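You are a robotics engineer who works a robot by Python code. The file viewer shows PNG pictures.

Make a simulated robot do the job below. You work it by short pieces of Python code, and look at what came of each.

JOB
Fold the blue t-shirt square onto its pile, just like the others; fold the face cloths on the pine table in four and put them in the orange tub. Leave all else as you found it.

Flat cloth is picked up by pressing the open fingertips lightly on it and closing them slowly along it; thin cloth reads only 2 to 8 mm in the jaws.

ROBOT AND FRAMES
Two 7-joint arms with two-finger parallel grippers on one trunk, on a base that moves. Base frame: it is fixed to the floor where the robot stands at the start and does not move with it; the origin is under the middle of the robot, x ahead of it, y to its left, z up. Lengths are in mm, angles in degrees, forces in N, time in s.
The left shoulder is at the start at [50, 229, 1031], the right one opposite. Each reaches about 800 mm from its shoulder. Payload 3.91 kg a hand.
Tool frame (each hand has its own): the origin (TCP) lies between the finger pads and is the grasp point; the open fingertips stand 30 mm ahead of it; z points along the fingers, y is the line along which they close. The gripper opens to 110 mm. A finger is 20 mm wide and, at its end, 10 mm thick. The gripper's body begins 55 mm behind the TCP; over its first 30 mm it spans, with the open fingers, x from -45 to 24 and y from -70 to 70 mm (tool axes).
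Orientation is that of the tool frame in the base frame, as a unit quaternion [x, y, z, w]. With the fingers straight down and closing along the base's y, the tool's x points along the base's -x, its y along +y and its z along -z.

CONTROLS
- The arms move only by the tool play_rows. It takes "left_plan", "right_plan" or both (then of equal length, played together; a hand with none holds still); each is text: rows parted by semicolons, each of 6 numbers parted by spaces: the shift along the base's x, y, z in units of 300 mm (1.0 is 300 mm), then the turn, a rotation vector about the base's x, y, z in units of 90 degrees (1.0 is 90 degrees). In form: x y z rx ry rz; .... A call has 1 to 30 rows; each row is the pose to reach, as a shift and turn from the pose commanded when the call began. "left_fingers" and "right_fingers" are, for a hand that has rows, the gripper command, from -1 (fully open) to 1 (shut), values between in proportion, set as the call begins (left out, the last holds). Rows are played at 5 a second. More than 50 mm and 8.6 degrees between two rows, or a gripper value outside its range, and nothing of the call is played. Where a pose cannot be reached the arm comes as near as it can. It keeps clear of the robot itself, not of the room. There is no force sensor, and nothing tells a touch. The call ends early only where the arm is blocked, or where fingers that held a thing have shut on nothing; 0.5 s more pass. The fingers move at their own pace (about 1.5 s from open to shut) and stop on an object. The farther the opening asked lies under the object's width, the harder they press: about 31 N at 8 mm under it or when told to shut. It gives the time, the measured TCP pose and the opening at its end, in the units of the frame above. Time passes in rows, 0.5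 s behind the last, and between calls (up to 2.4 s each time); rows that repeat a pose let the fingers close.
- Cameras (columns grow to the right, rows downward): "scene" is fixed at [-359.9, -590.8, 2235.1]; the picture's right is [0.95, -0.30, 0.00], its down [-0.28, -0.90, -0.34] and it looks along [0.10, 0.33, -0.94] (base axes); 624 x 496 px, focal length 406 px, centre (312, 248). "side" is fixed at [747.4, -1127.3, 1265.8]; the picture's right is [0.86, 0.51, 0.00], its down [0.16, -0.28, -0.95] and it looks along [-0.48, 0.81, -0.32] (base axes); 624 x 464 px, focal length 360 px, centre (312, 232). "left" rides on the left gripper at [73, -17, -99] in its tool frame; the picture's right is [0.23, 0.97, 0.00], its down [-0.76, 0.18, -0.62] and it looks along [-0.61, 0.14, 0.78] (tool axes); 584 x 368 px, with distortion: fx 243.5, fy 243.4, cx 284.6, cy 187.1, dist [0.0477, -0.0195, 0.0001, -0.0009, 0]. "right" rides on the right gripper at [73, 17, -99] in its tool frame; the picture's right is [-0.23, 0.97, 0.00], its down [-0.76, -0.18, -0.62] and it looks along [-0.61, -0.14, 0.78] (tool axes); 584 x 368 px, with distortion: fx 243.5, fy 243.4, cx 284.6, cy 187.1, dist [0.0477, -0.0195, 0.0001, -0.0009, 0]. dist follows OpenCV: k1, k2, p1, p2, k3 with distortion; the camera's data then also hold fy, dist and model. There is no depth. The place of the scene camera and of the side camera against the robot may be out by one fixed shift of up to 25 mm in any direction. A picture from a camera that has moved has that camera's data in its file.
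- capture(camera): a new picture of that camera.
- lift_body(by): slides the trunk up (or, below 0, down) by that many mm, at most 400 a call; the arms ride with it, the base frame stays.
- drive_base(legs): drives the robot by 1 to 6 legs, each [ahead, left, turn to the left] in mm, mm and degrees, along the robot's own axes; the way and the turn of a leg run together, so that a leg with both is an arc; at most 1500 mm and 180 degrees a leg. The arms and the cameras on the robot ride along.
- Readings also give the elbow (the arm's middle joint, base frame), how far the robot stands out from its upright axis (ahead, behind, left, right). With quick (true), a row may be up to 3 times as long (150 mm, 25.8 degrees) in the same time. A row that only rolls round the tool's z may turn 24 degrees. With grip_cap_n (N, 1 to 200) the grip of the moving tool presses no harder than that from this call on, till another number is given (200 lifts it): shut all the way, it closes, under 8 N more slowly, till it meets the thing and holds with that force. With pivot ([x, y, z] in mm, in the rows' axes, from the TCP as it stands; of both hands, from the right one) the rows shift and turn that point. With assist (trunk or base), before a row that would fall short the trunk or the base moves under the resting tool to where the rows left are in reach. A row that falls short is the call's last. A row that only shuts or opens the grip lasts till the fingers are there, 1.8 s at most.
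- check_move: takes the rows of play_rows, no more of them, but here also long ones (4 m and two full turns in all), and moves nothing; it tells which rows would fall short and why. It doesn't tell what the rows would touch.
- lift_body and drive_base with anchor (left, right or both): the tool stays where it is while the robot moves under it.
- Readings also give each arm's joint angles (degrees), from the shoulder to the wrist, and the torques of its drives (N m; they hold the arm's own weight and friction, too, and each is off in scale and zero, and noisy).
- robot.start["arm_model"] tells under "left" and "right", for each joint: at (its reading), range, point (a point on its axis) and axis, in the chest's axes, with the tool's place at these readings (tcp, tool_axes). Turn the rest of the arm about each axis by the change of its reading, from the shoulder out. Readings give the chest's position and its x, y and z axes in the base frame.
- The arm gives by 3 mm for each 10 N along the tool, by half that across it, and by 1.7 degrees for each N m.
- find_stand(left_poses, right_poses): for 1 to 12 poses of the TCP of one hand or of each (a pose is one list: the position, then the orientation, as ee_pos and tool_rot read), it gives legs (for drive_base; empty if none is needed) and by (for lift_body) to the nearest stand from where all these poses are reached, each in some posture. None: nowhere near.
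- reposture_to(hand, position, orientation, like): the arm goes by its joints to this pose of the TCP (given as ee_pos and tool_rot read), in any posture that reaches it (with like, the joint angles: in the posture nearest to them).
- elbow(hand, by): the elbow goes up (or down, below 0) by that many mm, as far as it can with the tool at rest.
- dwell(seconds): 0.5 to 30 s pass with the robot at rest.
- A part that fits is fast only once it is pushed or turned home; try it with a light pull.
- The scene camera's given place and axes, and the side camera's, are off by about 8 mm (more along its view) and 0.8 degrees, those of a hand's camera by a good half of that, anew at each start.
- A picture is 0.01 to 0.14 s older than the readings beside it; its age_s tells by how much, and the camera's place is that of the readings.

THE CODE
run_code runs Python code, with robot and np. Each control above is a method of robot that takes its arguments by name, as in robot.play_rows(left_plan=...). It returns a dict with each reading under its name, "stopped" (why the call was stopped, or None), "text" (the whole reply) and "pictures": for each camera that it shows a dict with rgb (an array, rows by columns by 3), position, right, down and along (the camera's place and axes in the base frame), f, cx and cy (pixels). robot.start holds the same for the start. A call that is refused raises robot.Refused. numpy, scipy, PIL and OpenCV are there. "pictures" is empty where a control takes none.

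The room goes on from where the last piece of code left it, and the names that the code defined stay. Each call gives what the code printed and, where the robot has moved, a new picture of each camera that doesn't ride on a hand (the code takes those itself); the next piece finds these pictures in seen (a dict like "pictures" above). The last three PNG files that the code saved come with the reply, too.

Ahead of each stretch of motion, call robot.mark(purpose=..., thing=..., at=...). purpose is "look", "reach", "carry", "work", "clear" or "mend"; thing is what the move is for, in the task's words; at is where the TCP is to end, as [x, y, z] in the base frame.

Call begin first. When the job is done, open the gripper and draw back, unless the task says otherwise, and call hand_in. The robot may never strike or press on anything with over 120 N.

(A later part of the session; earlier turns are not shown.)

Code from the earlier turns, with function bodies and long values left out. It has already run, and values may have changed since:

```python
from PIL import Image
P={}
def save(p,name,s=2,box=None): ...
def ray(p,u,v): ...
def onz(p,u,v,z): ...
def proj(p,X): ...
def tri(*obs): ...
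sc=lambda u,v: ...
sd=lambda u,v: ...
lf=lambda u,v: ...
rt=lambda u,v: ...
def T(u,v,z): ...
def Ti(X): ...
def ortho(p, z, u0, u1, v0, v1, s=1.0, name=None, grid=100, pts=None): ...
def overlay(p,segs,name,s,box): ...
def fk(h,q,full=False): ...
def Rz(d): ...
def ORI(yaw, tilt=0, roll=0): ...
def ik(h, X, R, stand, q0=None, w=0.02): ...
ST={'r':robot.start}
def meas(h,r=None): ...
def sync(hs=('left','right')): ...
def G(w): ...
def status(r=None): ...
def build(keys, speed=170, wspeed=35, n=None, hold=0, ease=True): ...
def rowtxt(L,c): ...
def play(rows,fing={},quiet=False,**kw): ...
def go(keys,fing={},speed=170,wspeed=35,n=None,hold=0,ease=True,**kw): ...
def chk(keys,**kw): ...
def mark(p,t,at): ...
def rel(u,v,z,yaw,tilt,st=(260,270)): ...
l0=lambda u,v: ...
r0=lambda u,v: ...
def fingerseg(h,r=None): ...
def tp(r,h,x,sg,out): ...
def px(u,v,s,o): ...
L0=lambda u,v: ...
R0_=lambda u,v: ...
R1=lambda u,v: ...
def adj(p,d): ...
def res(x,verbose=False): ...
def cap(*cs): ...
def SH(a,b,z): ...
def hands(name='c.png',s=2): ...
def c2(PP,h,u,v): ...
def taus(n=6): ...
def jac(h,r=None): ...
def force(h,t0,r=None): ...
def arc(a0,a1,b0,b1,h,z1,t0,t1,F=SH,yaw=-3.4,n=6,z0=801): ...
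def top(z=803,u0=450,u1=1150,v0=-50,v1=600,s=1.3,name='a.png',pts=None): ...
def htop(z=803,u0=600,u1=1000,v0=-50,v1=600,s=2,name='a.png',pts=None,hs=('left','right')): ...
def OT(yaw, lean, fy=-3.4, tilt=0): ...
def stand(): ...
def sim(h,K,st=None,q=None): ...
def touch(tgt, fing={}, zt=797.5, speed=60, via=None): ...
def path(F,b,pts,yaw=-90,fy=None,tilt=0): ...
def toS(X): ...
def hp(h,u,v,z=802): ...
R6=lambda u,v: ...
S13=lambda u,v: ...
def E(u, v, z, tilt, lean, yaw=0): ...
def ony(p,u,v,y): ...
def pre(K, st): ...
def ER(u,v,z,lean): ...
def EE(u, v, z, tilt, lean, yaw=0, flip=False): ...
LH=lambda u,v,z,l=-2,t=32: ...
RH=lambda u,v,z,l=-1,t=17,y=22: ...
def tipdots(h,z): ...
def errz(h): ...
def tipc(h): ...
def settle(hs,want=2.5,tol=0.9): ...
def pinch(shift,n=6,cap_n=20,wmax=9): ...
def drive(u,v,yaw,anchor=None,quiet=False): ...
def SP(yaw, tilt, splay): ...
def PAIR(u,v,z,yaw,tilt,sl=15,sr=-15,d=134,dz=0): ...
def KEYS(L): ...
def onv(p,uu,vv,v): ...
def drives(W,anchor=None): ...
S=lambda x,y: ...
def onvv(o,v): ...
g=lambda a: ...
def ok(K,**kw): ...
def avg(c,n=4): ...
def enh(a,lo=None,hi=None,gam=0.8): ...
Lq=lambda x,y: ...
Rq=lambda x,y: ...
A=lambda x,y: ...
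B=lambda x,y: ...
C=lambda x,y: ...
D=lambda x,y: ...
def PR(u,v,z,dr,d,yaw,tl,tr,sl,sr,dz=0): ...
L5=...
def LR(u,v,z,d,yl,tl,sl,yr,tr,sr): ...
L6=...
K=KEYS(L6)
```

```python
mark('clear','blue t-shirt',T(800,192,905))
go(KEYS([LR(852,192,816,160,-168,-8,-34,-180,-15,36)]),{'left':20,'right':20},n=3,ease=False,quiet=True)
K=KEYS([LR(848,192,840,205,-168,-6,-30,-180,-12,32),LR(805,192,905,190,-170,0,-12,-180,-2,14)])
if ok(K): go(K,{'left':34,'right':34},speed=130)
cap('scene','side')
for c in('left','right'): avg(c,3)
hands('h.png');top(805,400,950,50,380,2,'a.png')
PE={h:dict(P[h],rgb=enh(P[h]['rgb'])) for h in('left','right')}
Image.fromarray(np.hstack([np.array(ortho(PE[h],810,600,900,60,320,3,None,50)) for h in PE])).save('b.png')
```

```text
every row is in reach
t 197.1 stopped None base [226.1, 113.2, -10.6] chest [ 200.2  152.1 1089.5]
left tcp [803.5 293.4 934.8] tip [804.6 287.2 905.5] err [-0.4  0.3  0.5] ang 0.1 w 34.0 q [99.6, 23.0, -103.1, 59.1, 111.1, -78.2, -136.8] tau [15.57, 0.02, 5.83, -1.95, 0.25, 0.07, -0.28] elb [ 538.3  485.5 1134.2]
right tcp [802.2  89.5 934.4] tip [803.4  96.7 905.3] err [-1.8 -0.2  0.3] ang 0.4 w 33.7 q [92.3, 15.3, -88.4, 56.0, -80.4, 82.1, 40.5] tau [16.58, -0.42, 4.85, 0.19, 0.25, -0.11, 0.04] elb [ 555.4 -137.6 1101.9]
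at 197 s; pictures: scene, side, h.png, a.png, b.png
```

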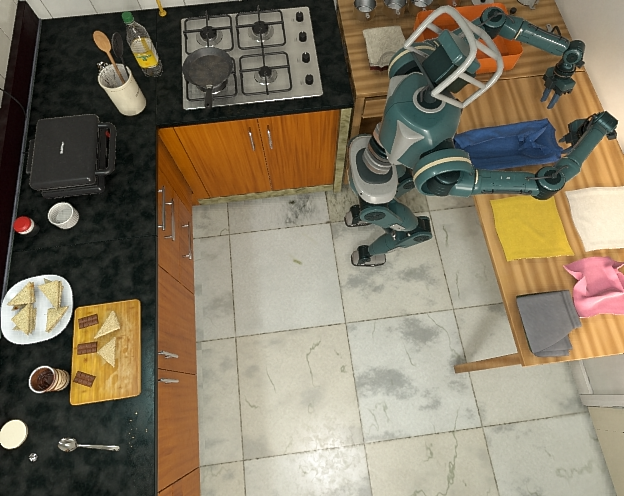

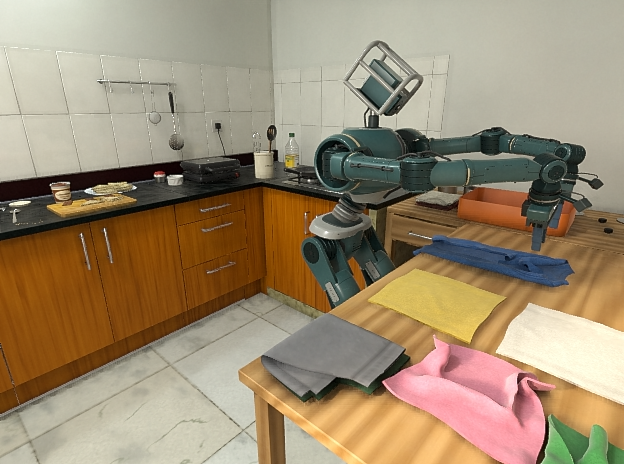

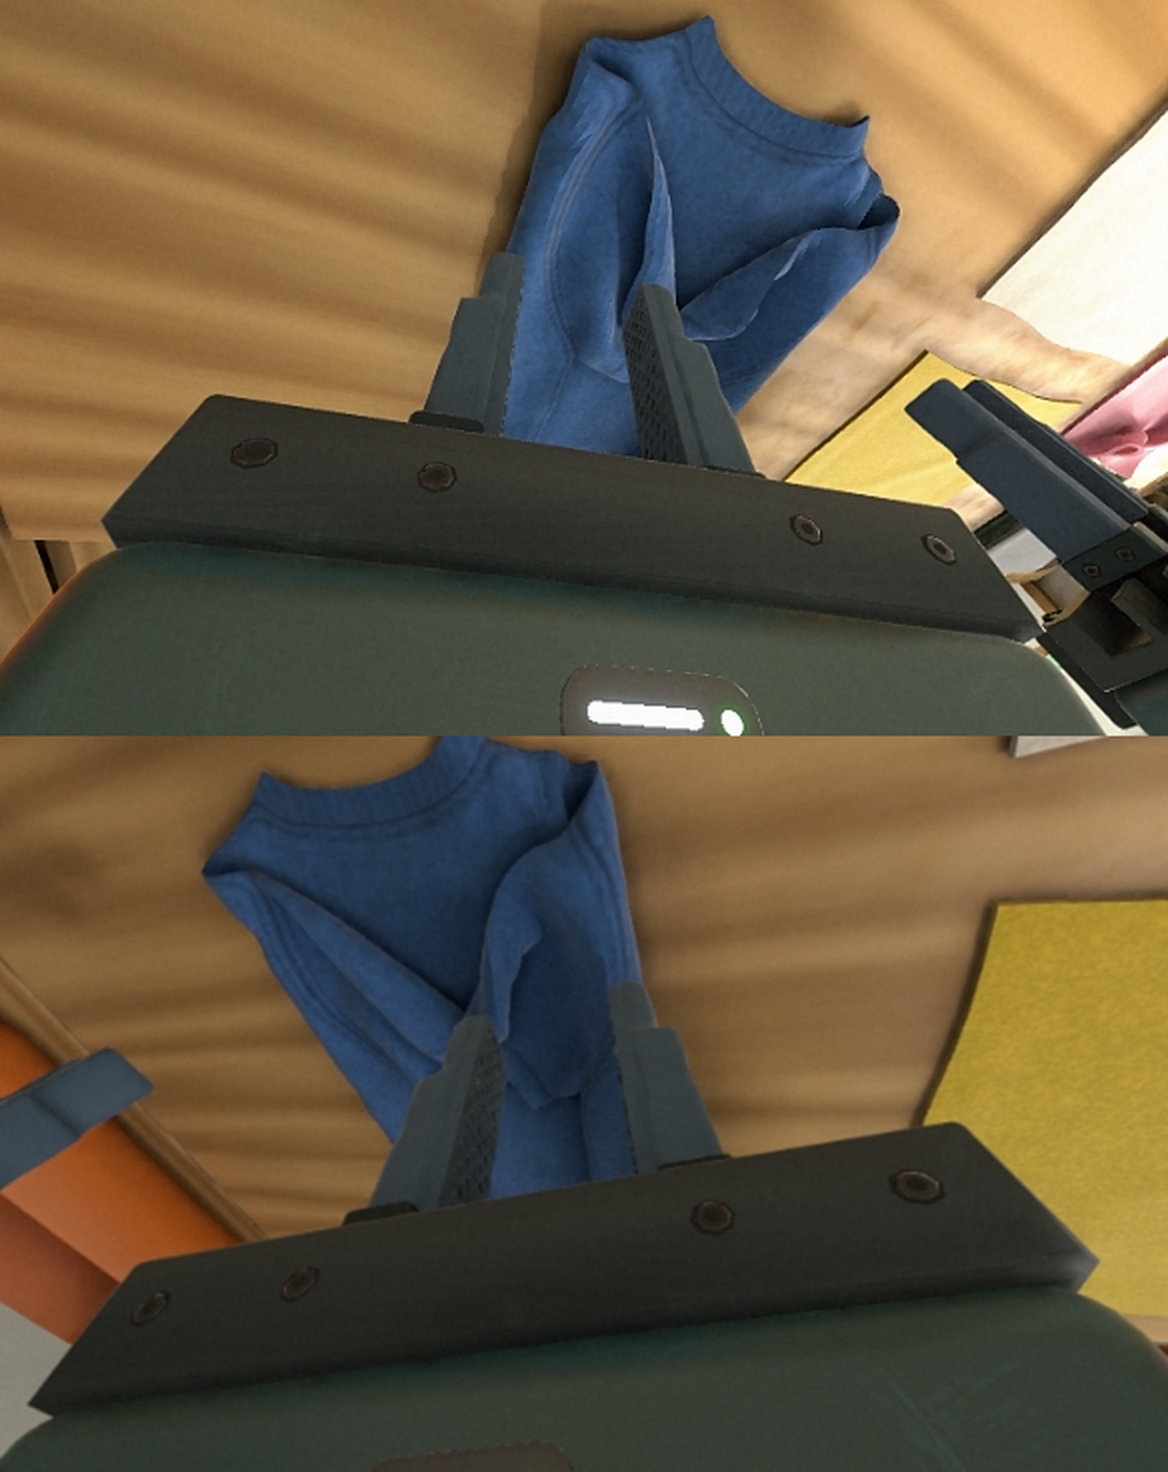

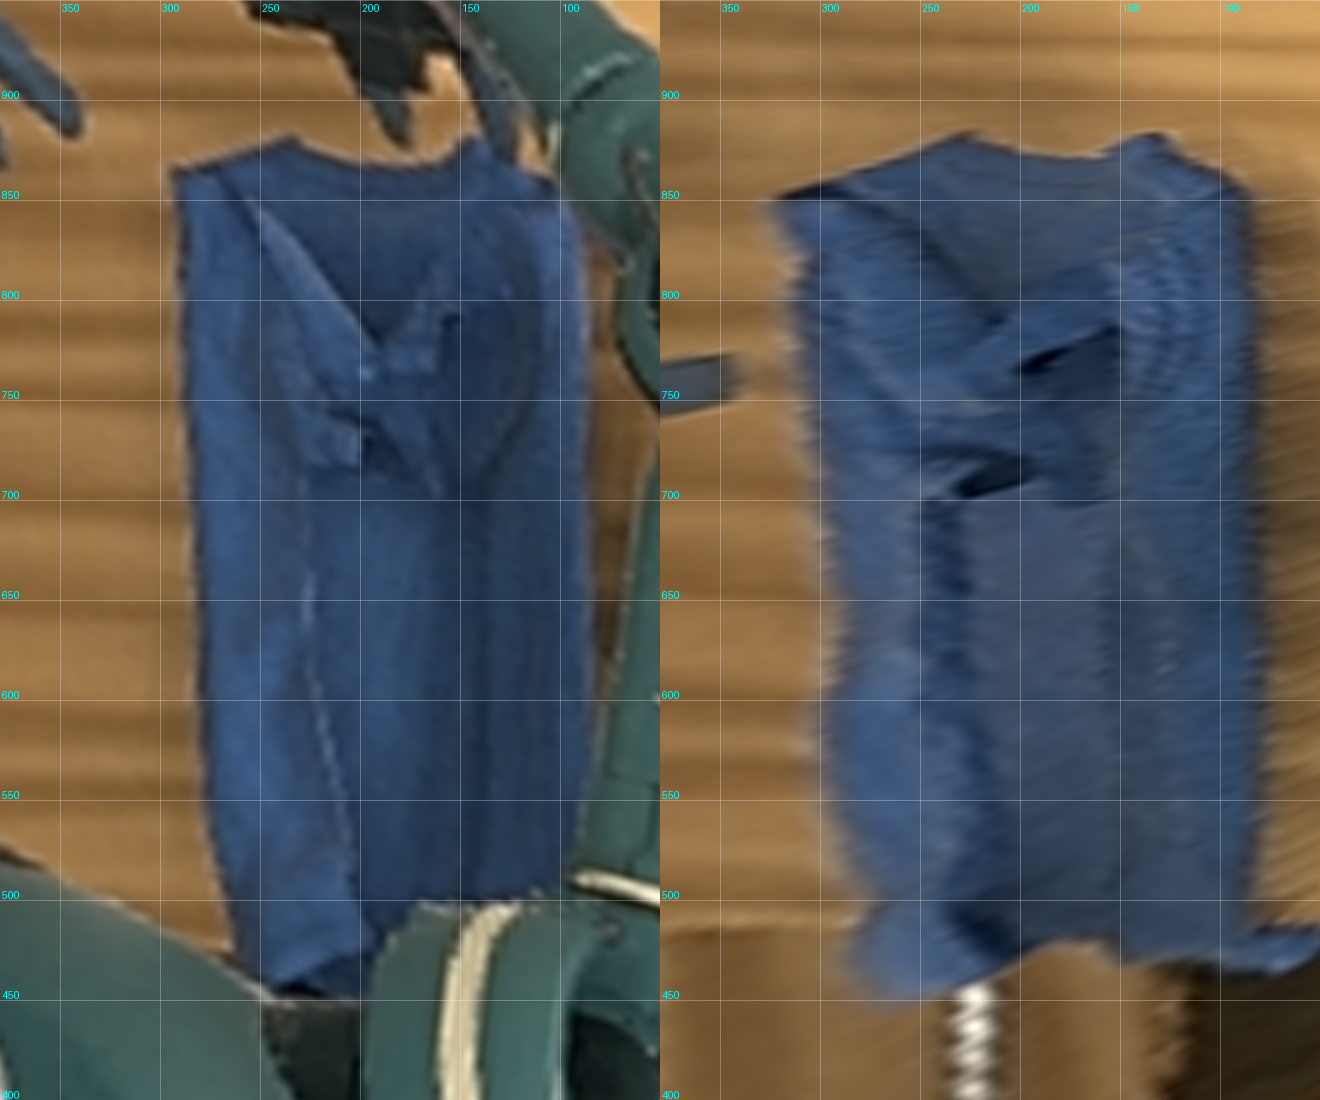

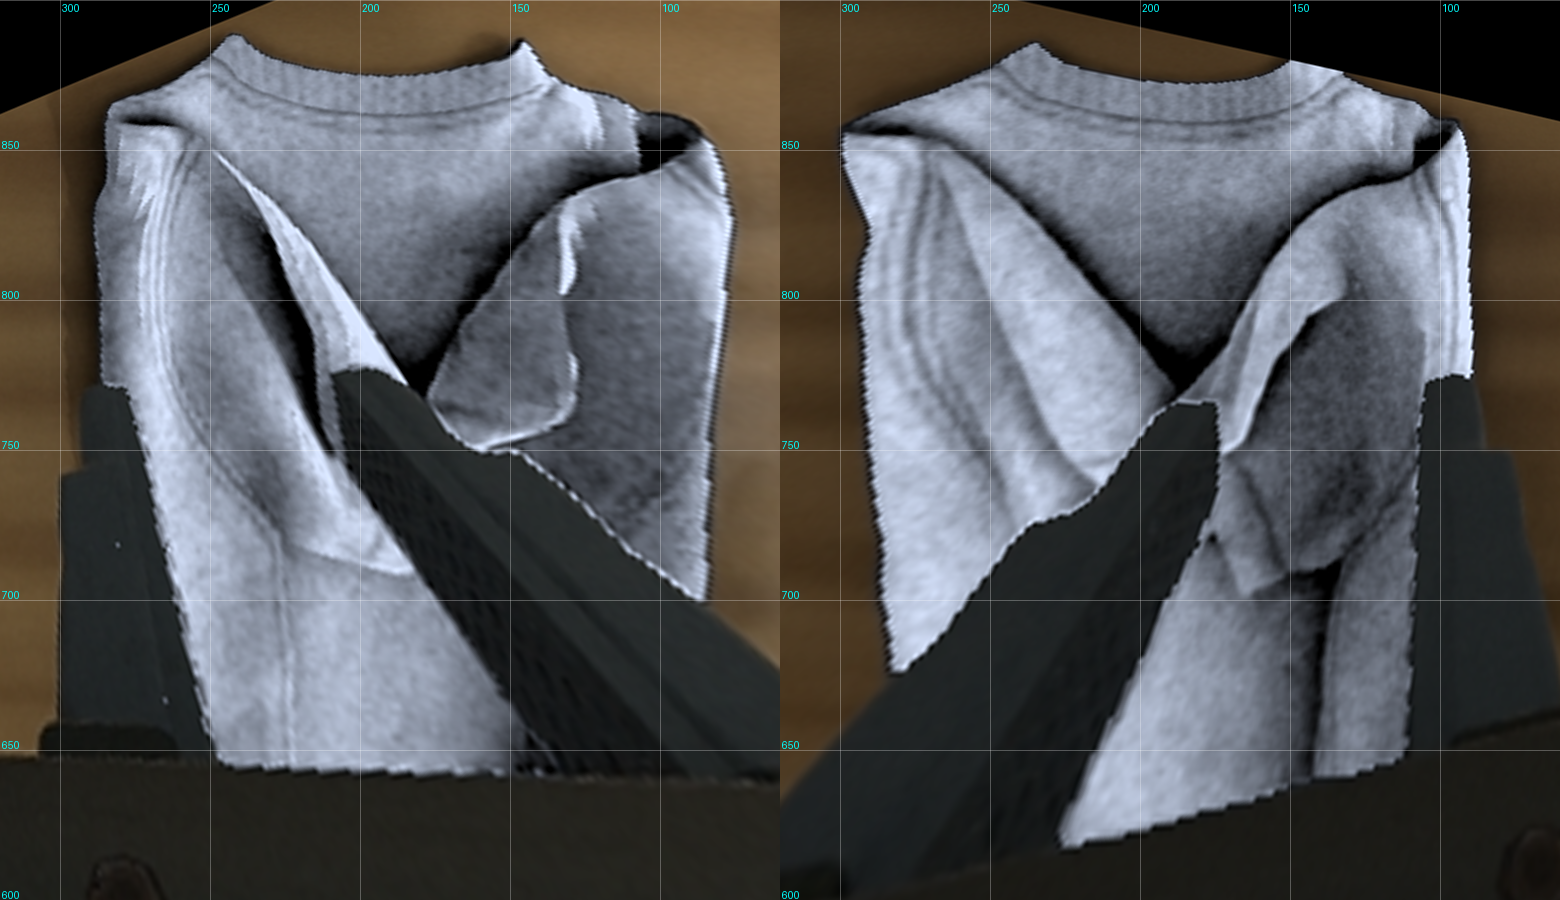

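```python
RR=SP(-210,-4,8)
K={'left':[(T(795,300,900),SP(-162,0,-14)),(T(785,310,895),SP(-155,0,-16))],'right':[(T(785,145,870),SP(-205,-3,10)),(T(778,158,846),RR)]}
if ok({'left':K['left']+K['left'][-1:],'right':K['right']+[(T(778,158,809),RR)]}):
    mark('mend','blue t-shirt',T(778,158,809))
    go(K,{'right':44,'left':46},speed=130,wspeed=40)
for c in('left','right'): avg(c,2)
hands('h.png')
def hob(z,u0,u1,v0,v1,s=3,name='b.png',pts=None,e=True):
    PE={h:dict(P[h],rgb=enh(P[h]['rgb']) if e else P[h]['rgb']) for h in('left','right')}
    Image.fromarray(np.hstack([np.array(ortho(PE[h],z,u0,u1,v0,v1,s,None,50,pts)) for h in PE])).save(name)
hob(812,660,900,80,300,3.5,pts=tipdots('right',0))
```

```text
every row is in reach
t 198.9 stopped None base [226.1, 113.2, -10.6] chest [ 200.3  152.1 1090.3]
left tcp [781.1 317.2 923.8] tip [784.7 309.6 895. ] err [-0.4 -0.3 -0. ] ang 0.2 w 46.2 q [100.1, 33.6, -103.9, 74.4, 107.7, -69.9, -117.8] tau [15.25, -0.33, 6.58, -1.87, 0.23, 0.04, -0.25] elb [ 513.8  537.9 1132.9]
right tcp [772.6 155.2 876. ] tip [776.5 157.8 846.4] err [-1.5 -0.3  0.4] ang 0.3 w 43.5 q [91.6, 7.3, -98.5, 62.6, -88.1, 74.9, 85.6] tau [15.63, -1.0, 5.41, -0.01, 0.05, 0.02, 0.0] elb [ 561.3  -94.6 1096. ]
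at 199 s; pictures: scene, side, h.png, b.png
```

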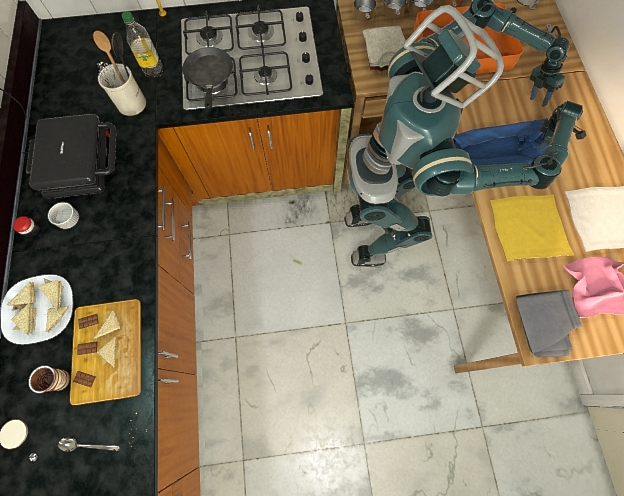

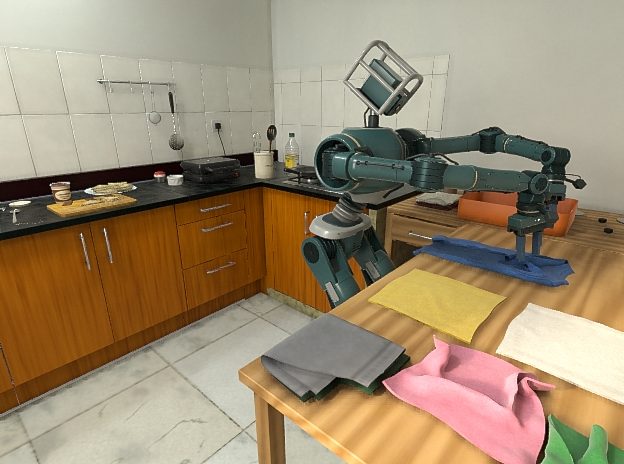

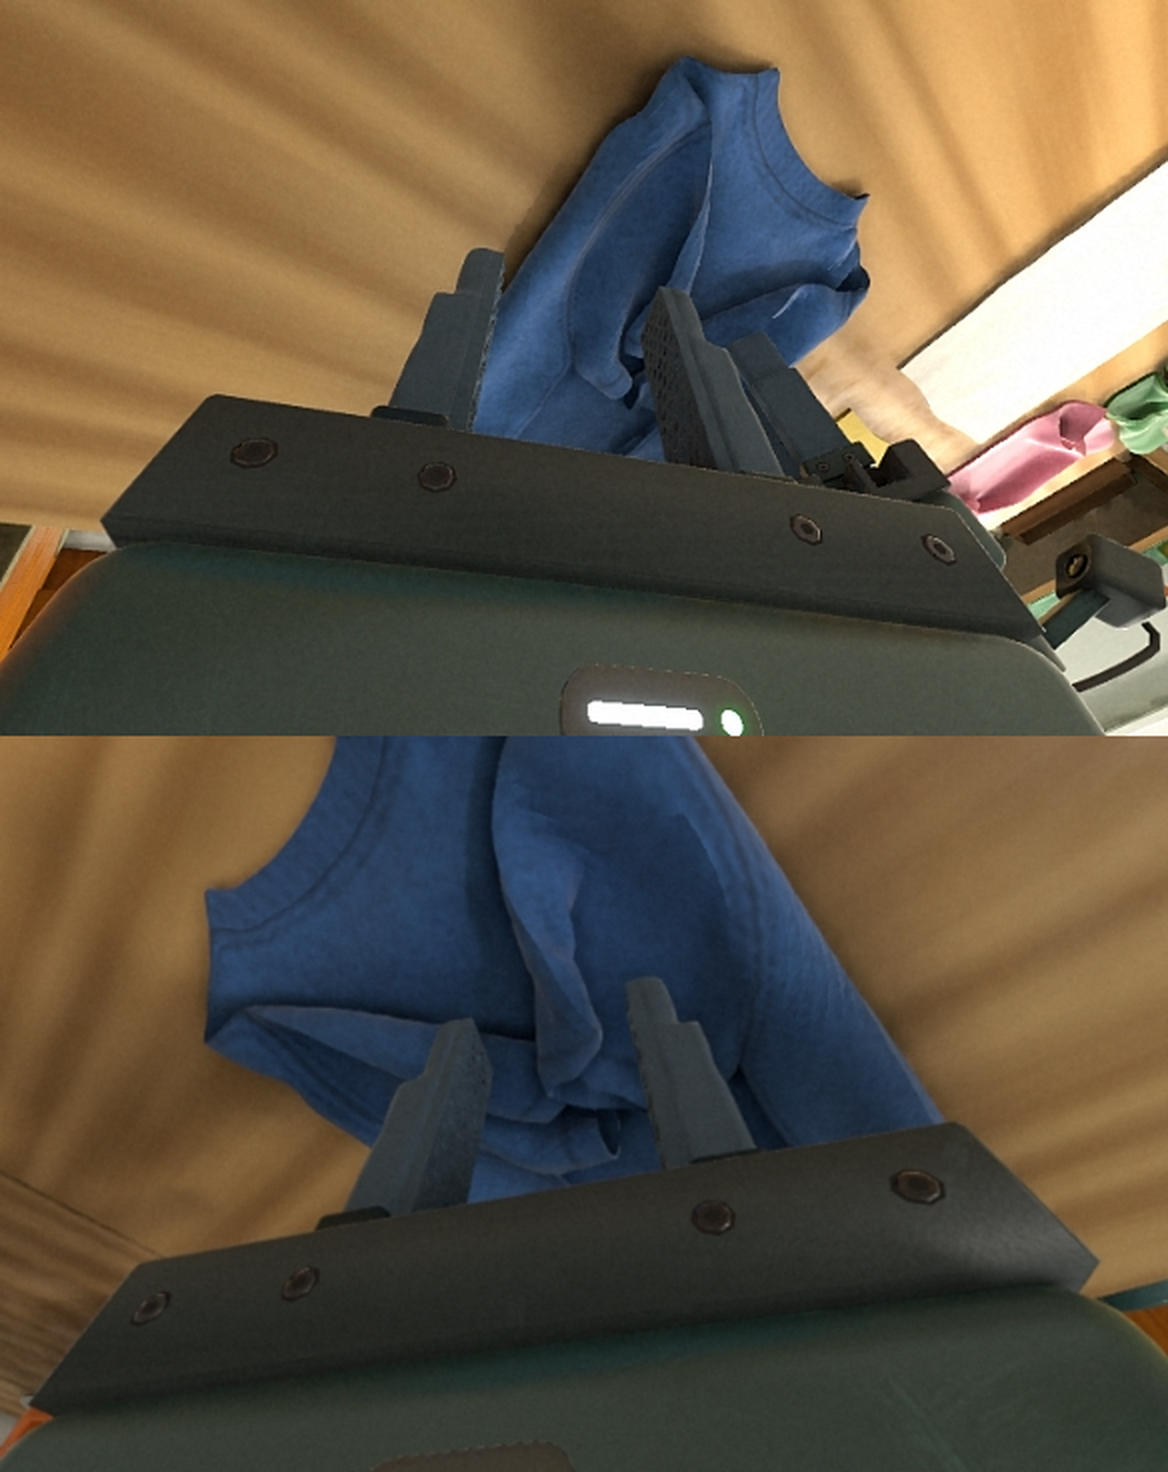

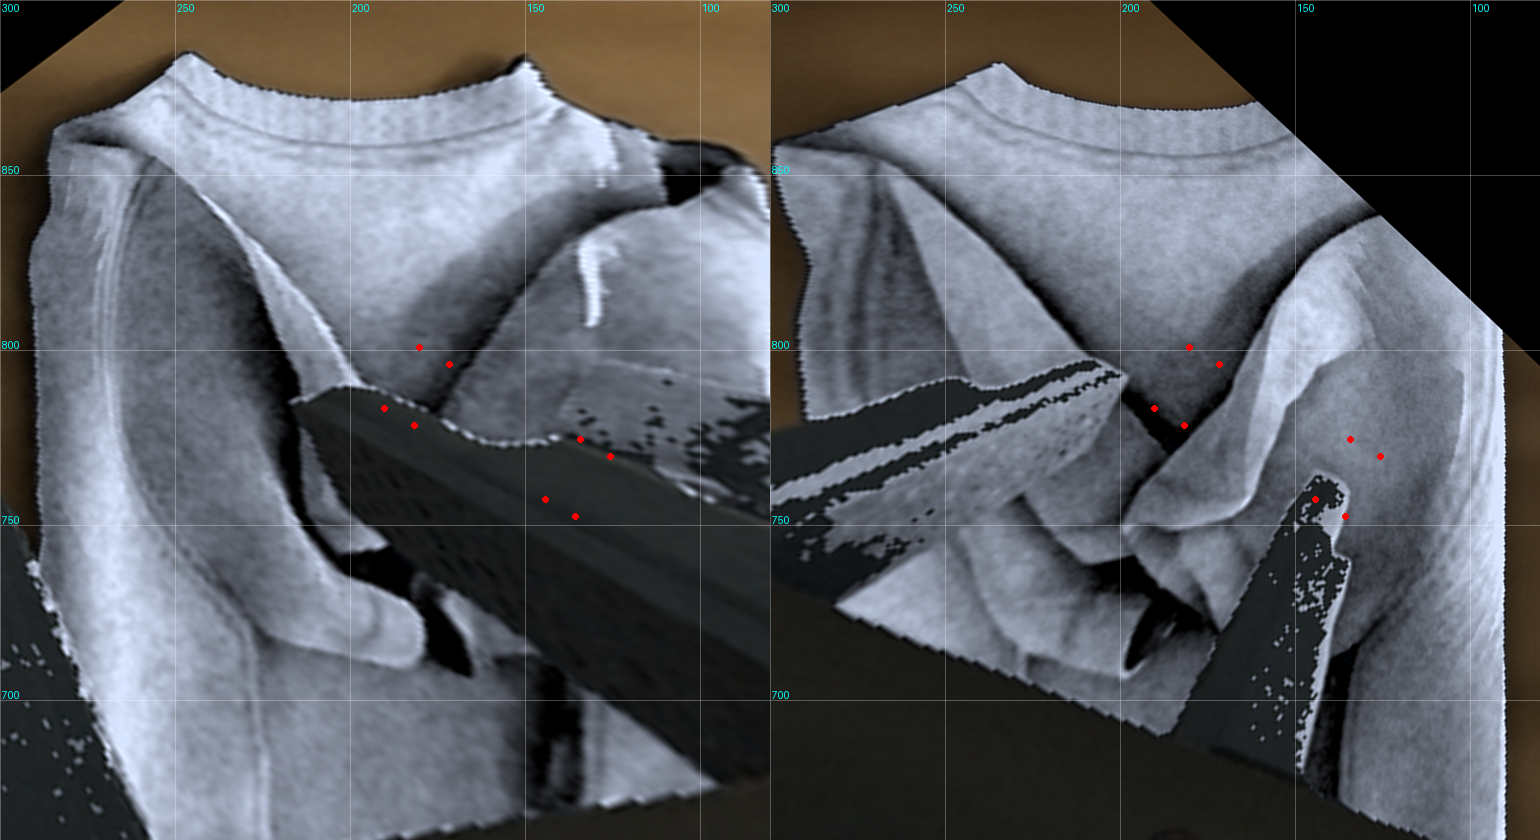

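```python
go({'right':[(T(778,160,813),RR)]},speed=70,quiet=True)
pinch({'right':T(0,0,0)},n=4,cap_n=200)
K={'right':[(T(785,150,870),SP(-222,6,12)),(T(785,105,925),SP(-238,12,14)),(T(785,55,920),SP(-240,22,14))],'left':[(T(783,300,893),SP(-155,0,-16)),(T(780,270,880),SP(-155,0,-16)),(T(775,215,852),SP(-155,0,-16))]}
if ST['r']['right_grip_width']>0.8 and ok(K):
    mark('mend','blue t-shirt',T(785,55,920))
    go(K,speed=120,wspeed=36)
cap('scene','side')
for c in('left','right'): avg(c,2)
hands('h.png');hob(812,660,900,80,300,3.5,pts=tipdots('left',0));save(P['side'],'d.png',7,(440,170,600,300))
```

```text
w {'right': 2.7} 201.7
every row is in reach
t 204.1 stopped None base [226.1, 113.3, -10.6] chest [ 200.1  152.2 1090. ]
left tcp [770.9 222.4 881. ] tip [774.4 214.8 852.2] err [-0.6 -0.1  0.2] ang 0.4 w 46.2 q [96.1, 22.2, -105.3, 73.5, 104.1, -63.7, -107.4] tau [14.97, 0.7, 6.3, -1.64, 0.07, 0.23, -0.23] elb [ 541.9  482.4 1116.1]
right tcp [782.7  42.  947.5] tip [783.6  55.1 920.5] err [-1.5  0.1  0.5] ang 0.2 w 2.7 q [90.8, 29.8, -85.9, 68.2, -71.8, 76.9, 100.1] tau [16.35, -0.12, 5.43, 0.63, 0.31, -0.21, 0.1] elb [ 530.4 -212.8 1095. ]
at 204 s; pictures: scene, side, h.png, b.png, d.png
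```

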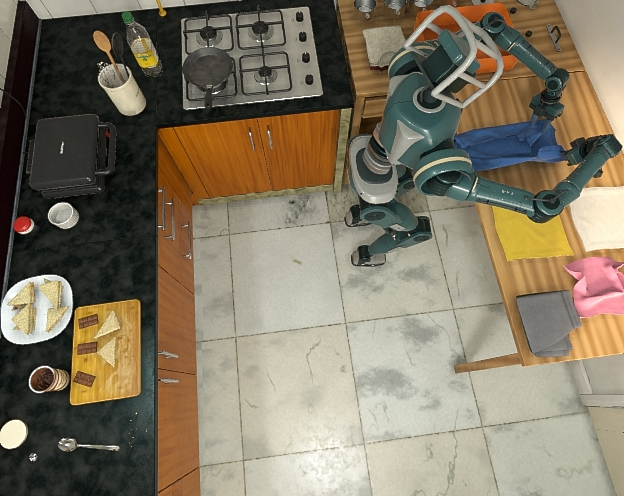

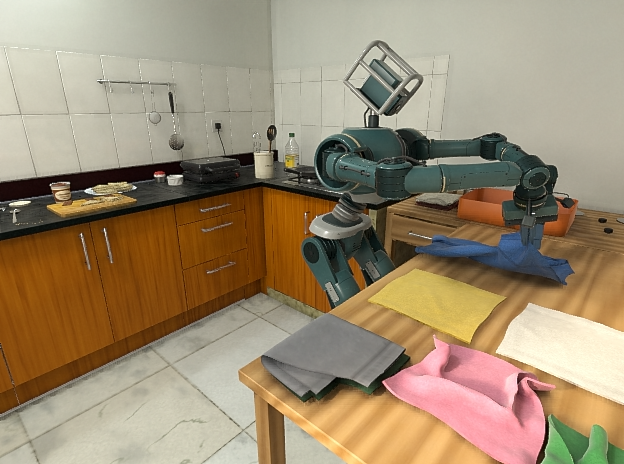

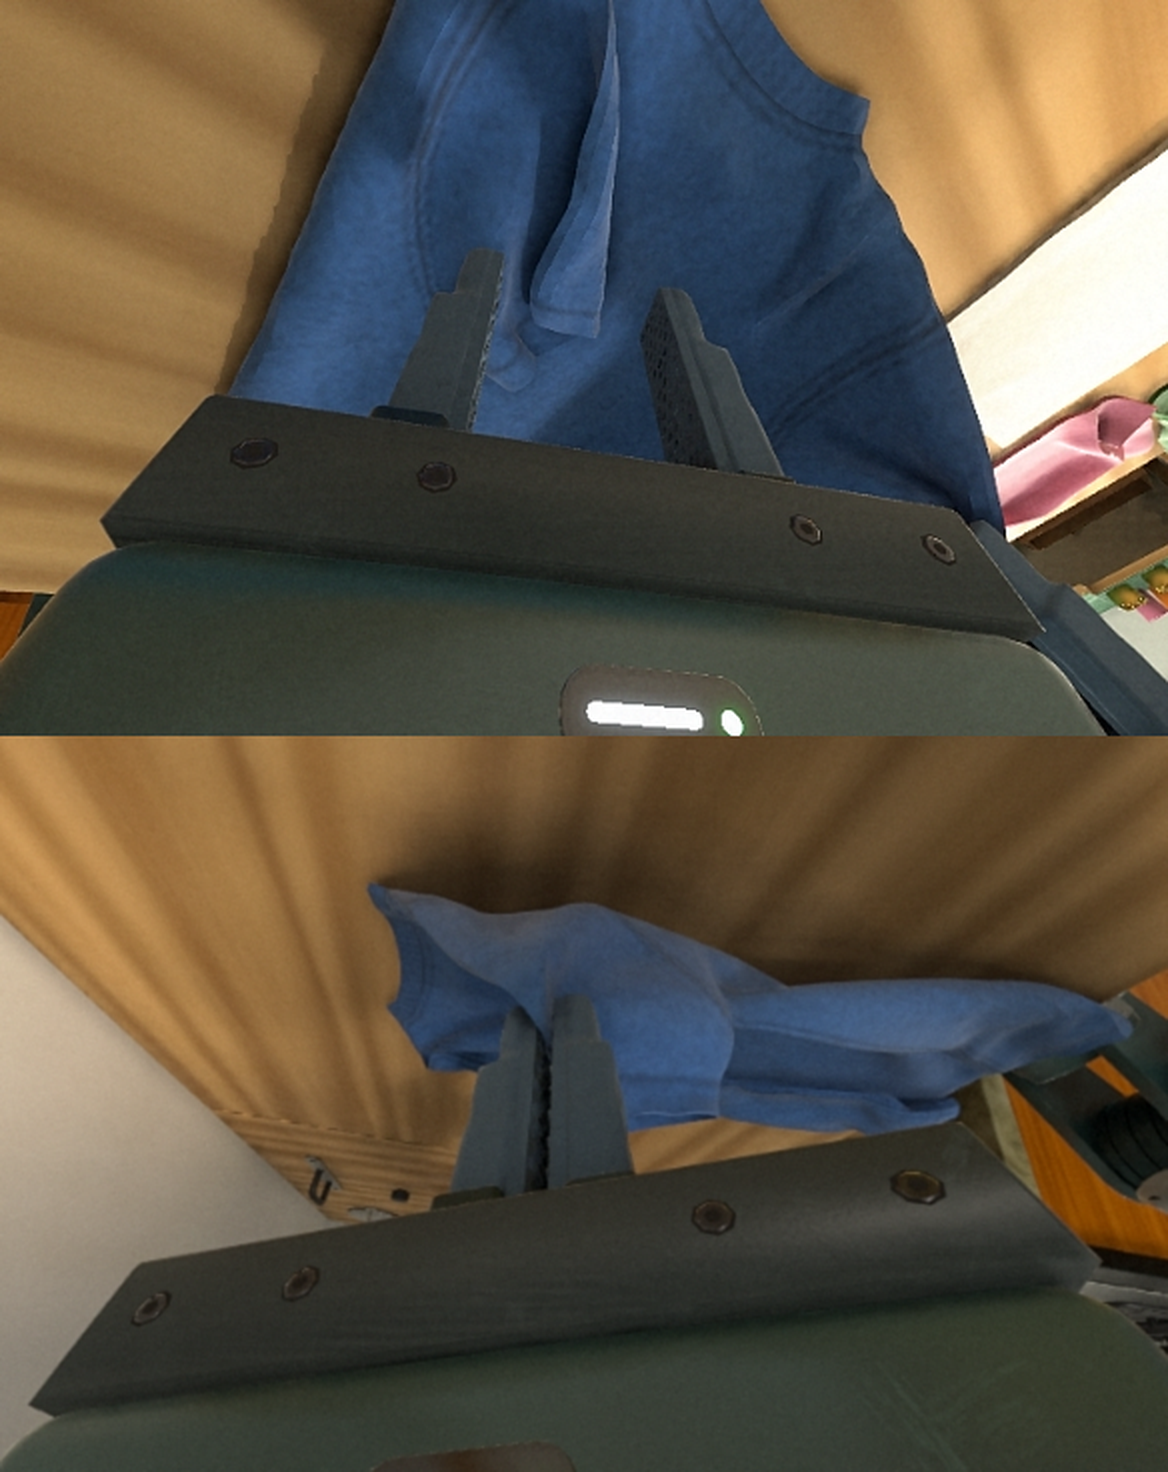

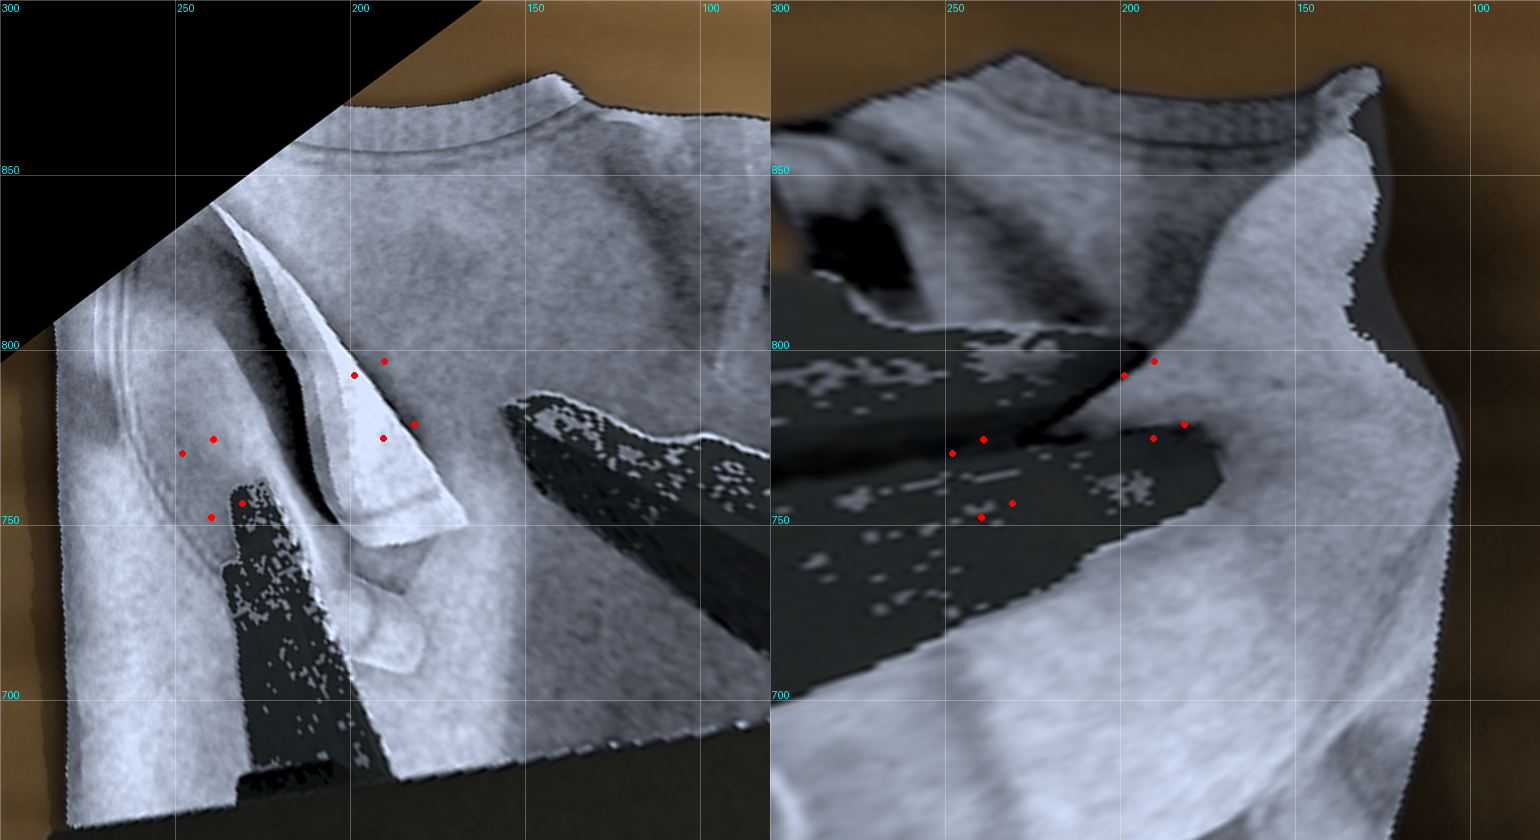

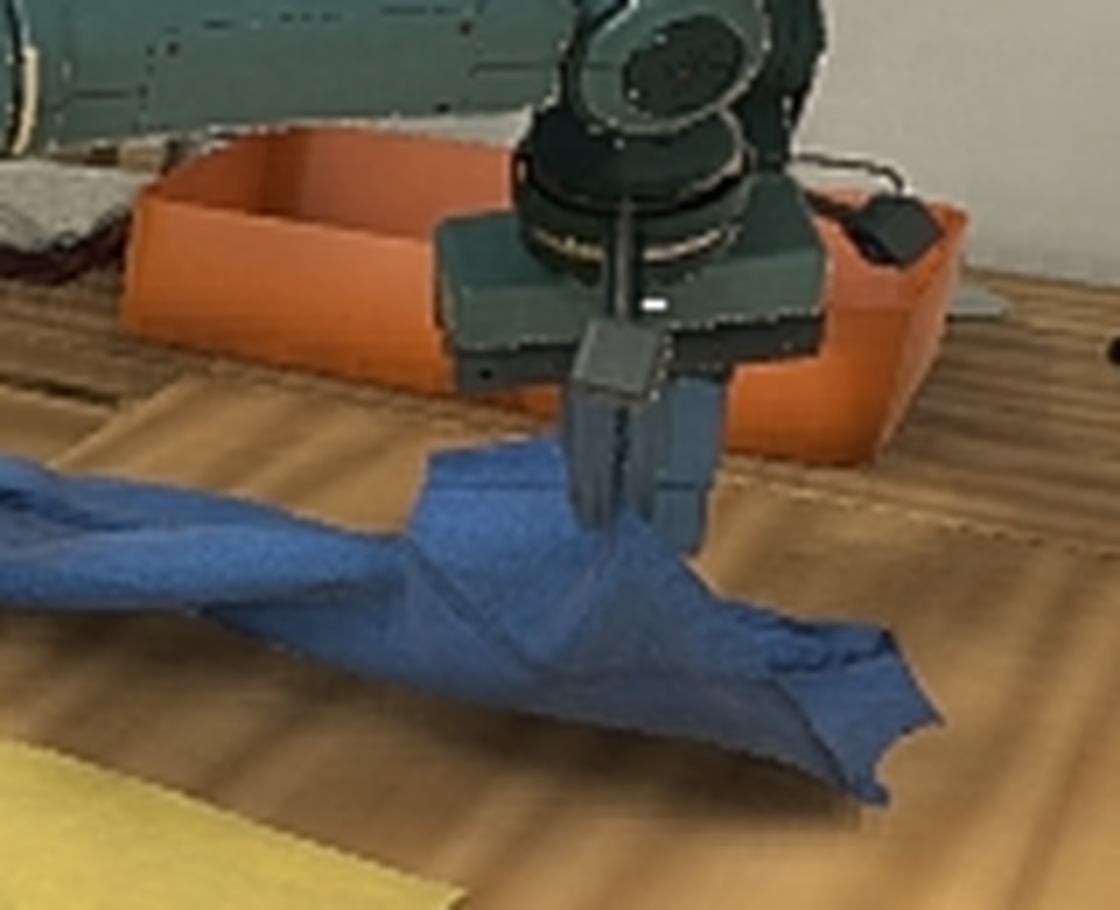

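```python
RL=SP(-152,0,-10)
mark('mend','blue t-shirt',T(768,148,812))
go({'left':[(T(770,203,830),RL),(T(768,200,810),RL)]},speed=80,quiet=True)
pinch({'left':T(0,0,0)},n=4,cap_n=200)
K={'left':[(T(770,190,838),SP(-140,4,-10)),(T(771,165,836),SP(-125,12,-8)),(T(770,146,815),SP(-118,16,-6))]}
if ST['r']['left_grip_width']>0.8 and ok(K): go(K,speed=90,wspeed=36)
cap('scene','side')
for c in('left','right'): avg(c,2)
hands('h.png');top(808,600,950,50,380,2,'a.png')
```

```text
w {'left': 3.1} 207.7
every row is in reach
t 209.6 stopped None base [226.1, 113.2, -10.6] chest [ 200.1  152.2 1088.9]
left tcp [770.8 154.7 843.3] tip [769.8 145.9 814.6] err [-0.3 -0.  -0.4] ang 0.2 w 3.1 q [90.9, 7.9, -106.6, 55.2, 114.8, -66.8, -75.9] tau [16.66, 0.37, 5.1, -1.77, 0.23, 0.14, -0.14] elb [ 558.9  406.  1088. ]
right tcp [782.9  41.9 947.3] tip [783.9  54.9 920.3] err [-1.3 -0.1  0.3] ang 0.3 w 2.7 q [90.9, 29.8, -85.9, 68.2, -71.8, 77.0, 100.1] tau [15.31, -1.69, 5.58, 0.77, 0.4, -0.2, 0.14] elb [ 530.  -211.7 1095.1]
at 210 s; pictures: scene, side, h.png, a.png
```

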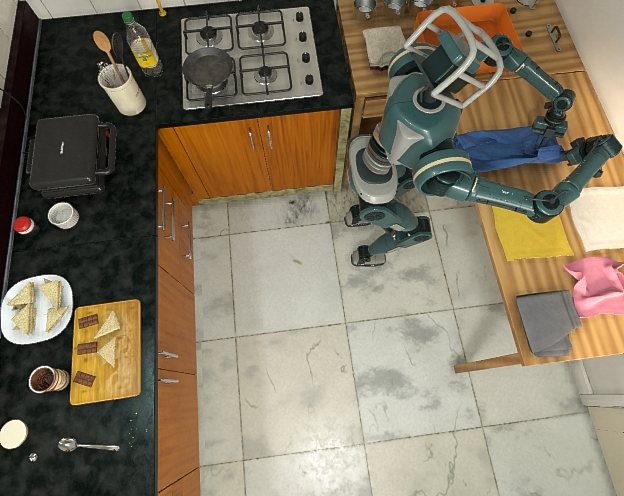

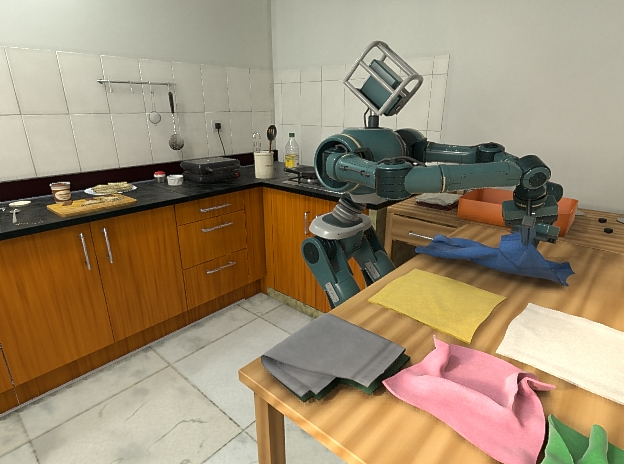

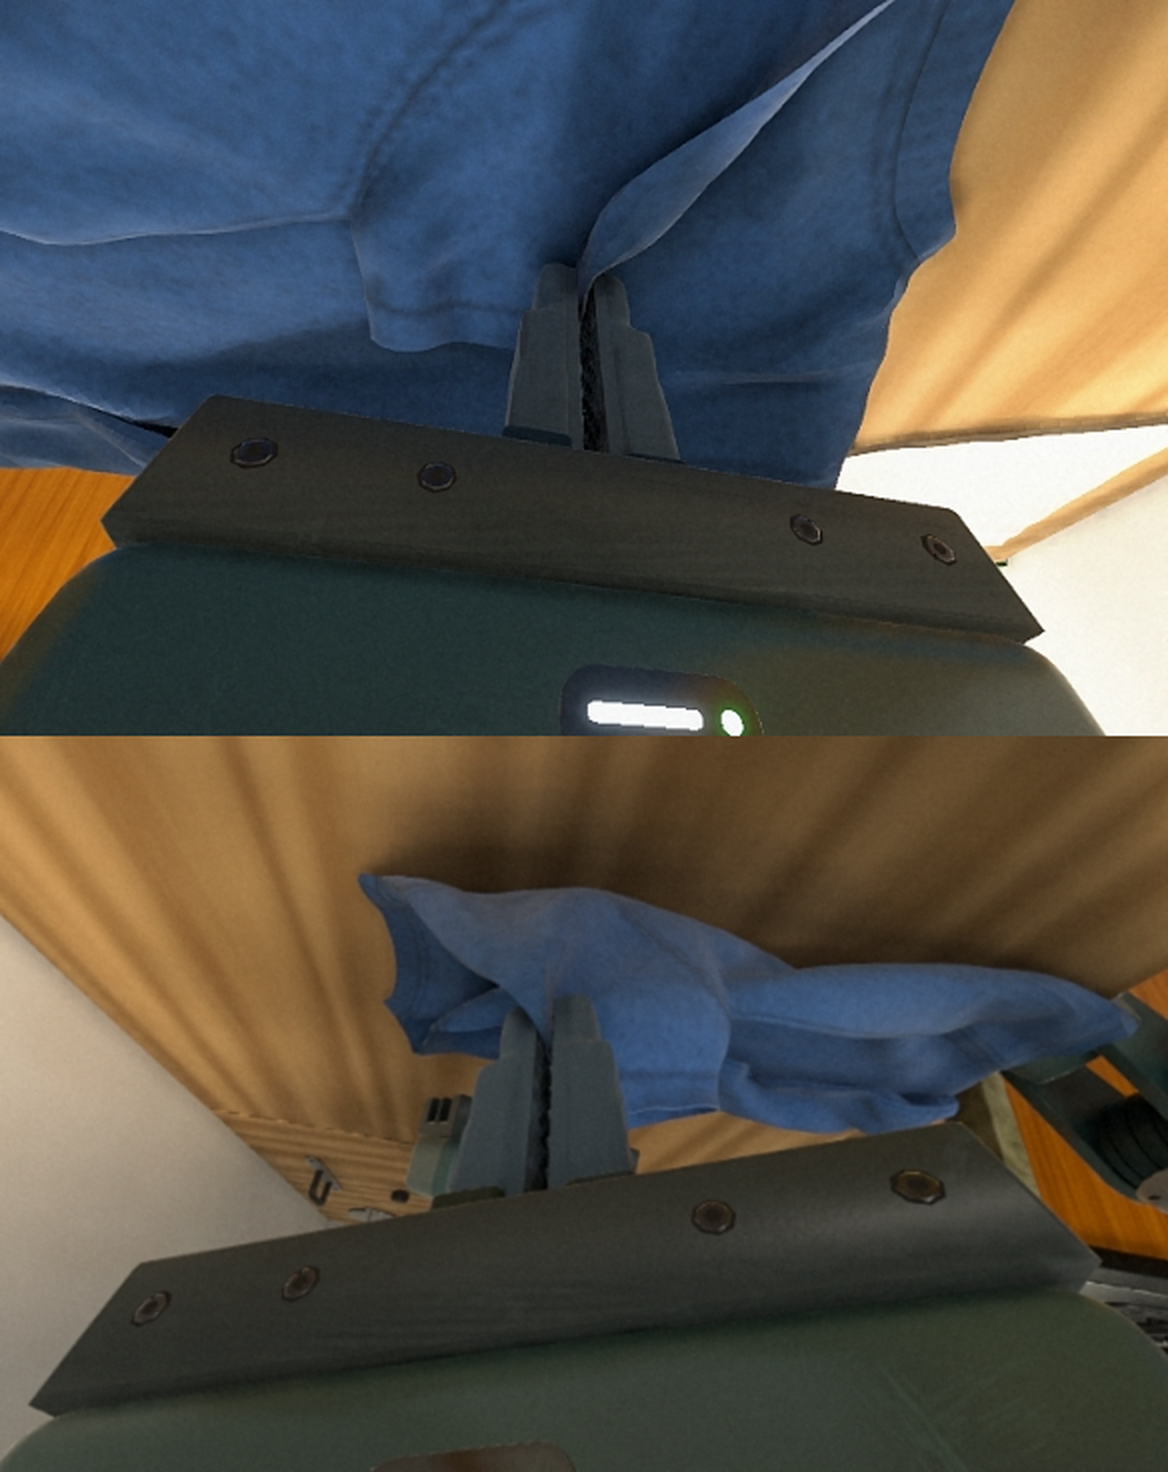

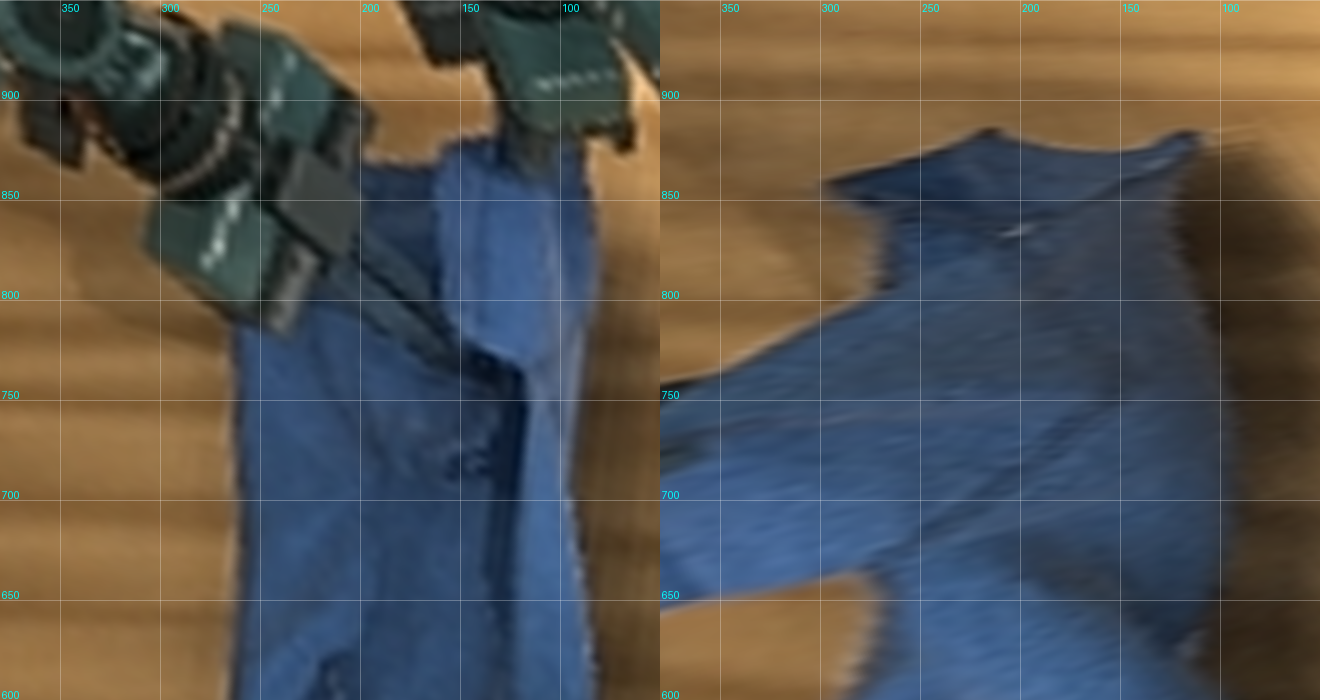

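```python
print([Ti(hp('left',*q,803)) for q in [(955,235),(375,348),(355,215)]],[Ti(hp('right',*q,803)) for q in [(362,876),(385,1000)]])
go({'left':[(T(771,147,807),SP(-118,10,-2))]},{'left':50},n=5,ease=False,quiet=True)
print(errz('left'))
mark('mend','blue t-shirt',T(789,192,820))
K={'left':[(T(775,175,850),SP(-118,10,-4)),(T(790,270,890),SP(-125,4,-8)),(T(800,320,890),SP(-135,0,-12)),(T(800,325,890),SP(-140,0,-12))],
 'right':[(T(785,58,921),SP(-240,22,14)),(T(786,85,915),SP(-241,22,14)),(T(788,145,868),SP(-242,22,13)),(T(789,192,820),SP(-243,20,12))]}
if ok(K): go(K,speed=130,wspeed=36)
cap('scene','side')
for c in('left','right'): avg(c,2)
hands('h.png');top(808,420,950,20,350,2,'a.png');hob(806,640,900,50,290,3.2)
```

```text
[array([885.6, 129. , 803. ]), array([690.3, 127.9, 803. ]), array([717.8, 182.4, 803. ])] [array([887.4, 131.1, 803. ]), array([890.2, 233.8, 803. ])]
-0.22623504213072465
every row is in reach
t 214.7 stopped None base [226.1, 113.2, -10.6] chest [ 200.1  152.  1089.9]
left tcp [796.1 329.8 919.3] tip [800.1 324.9 890. ] err [ 0.1 -0.  -0. ] ang 0.2 w 50.0 q [100.8, 30.8, -106.4, 70.2, 105.4, -71.3, -103.7] tau [15.14, 0.46, 6.17, -1.81, 0.09, 0.08, -0.2] elb [ 520.5  525.  1136.1]
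right tcp [786.6 179.7 847.9] tip [787.4 191.5 820.3] err [-1.4 -0.5  0.3] ang 0.3 w 2.7 q [83.3, 7.4, -91.2, 52.8, -78.1, 66.9, 106.8] tau [16.3, -0.9, 4.67, 1.11, 0.41, -0.14, 0.06] elb [ 559.4  -95.1 1053.7]
at 215 s; pictures: scene, side, h.png, a.png, b.png
```

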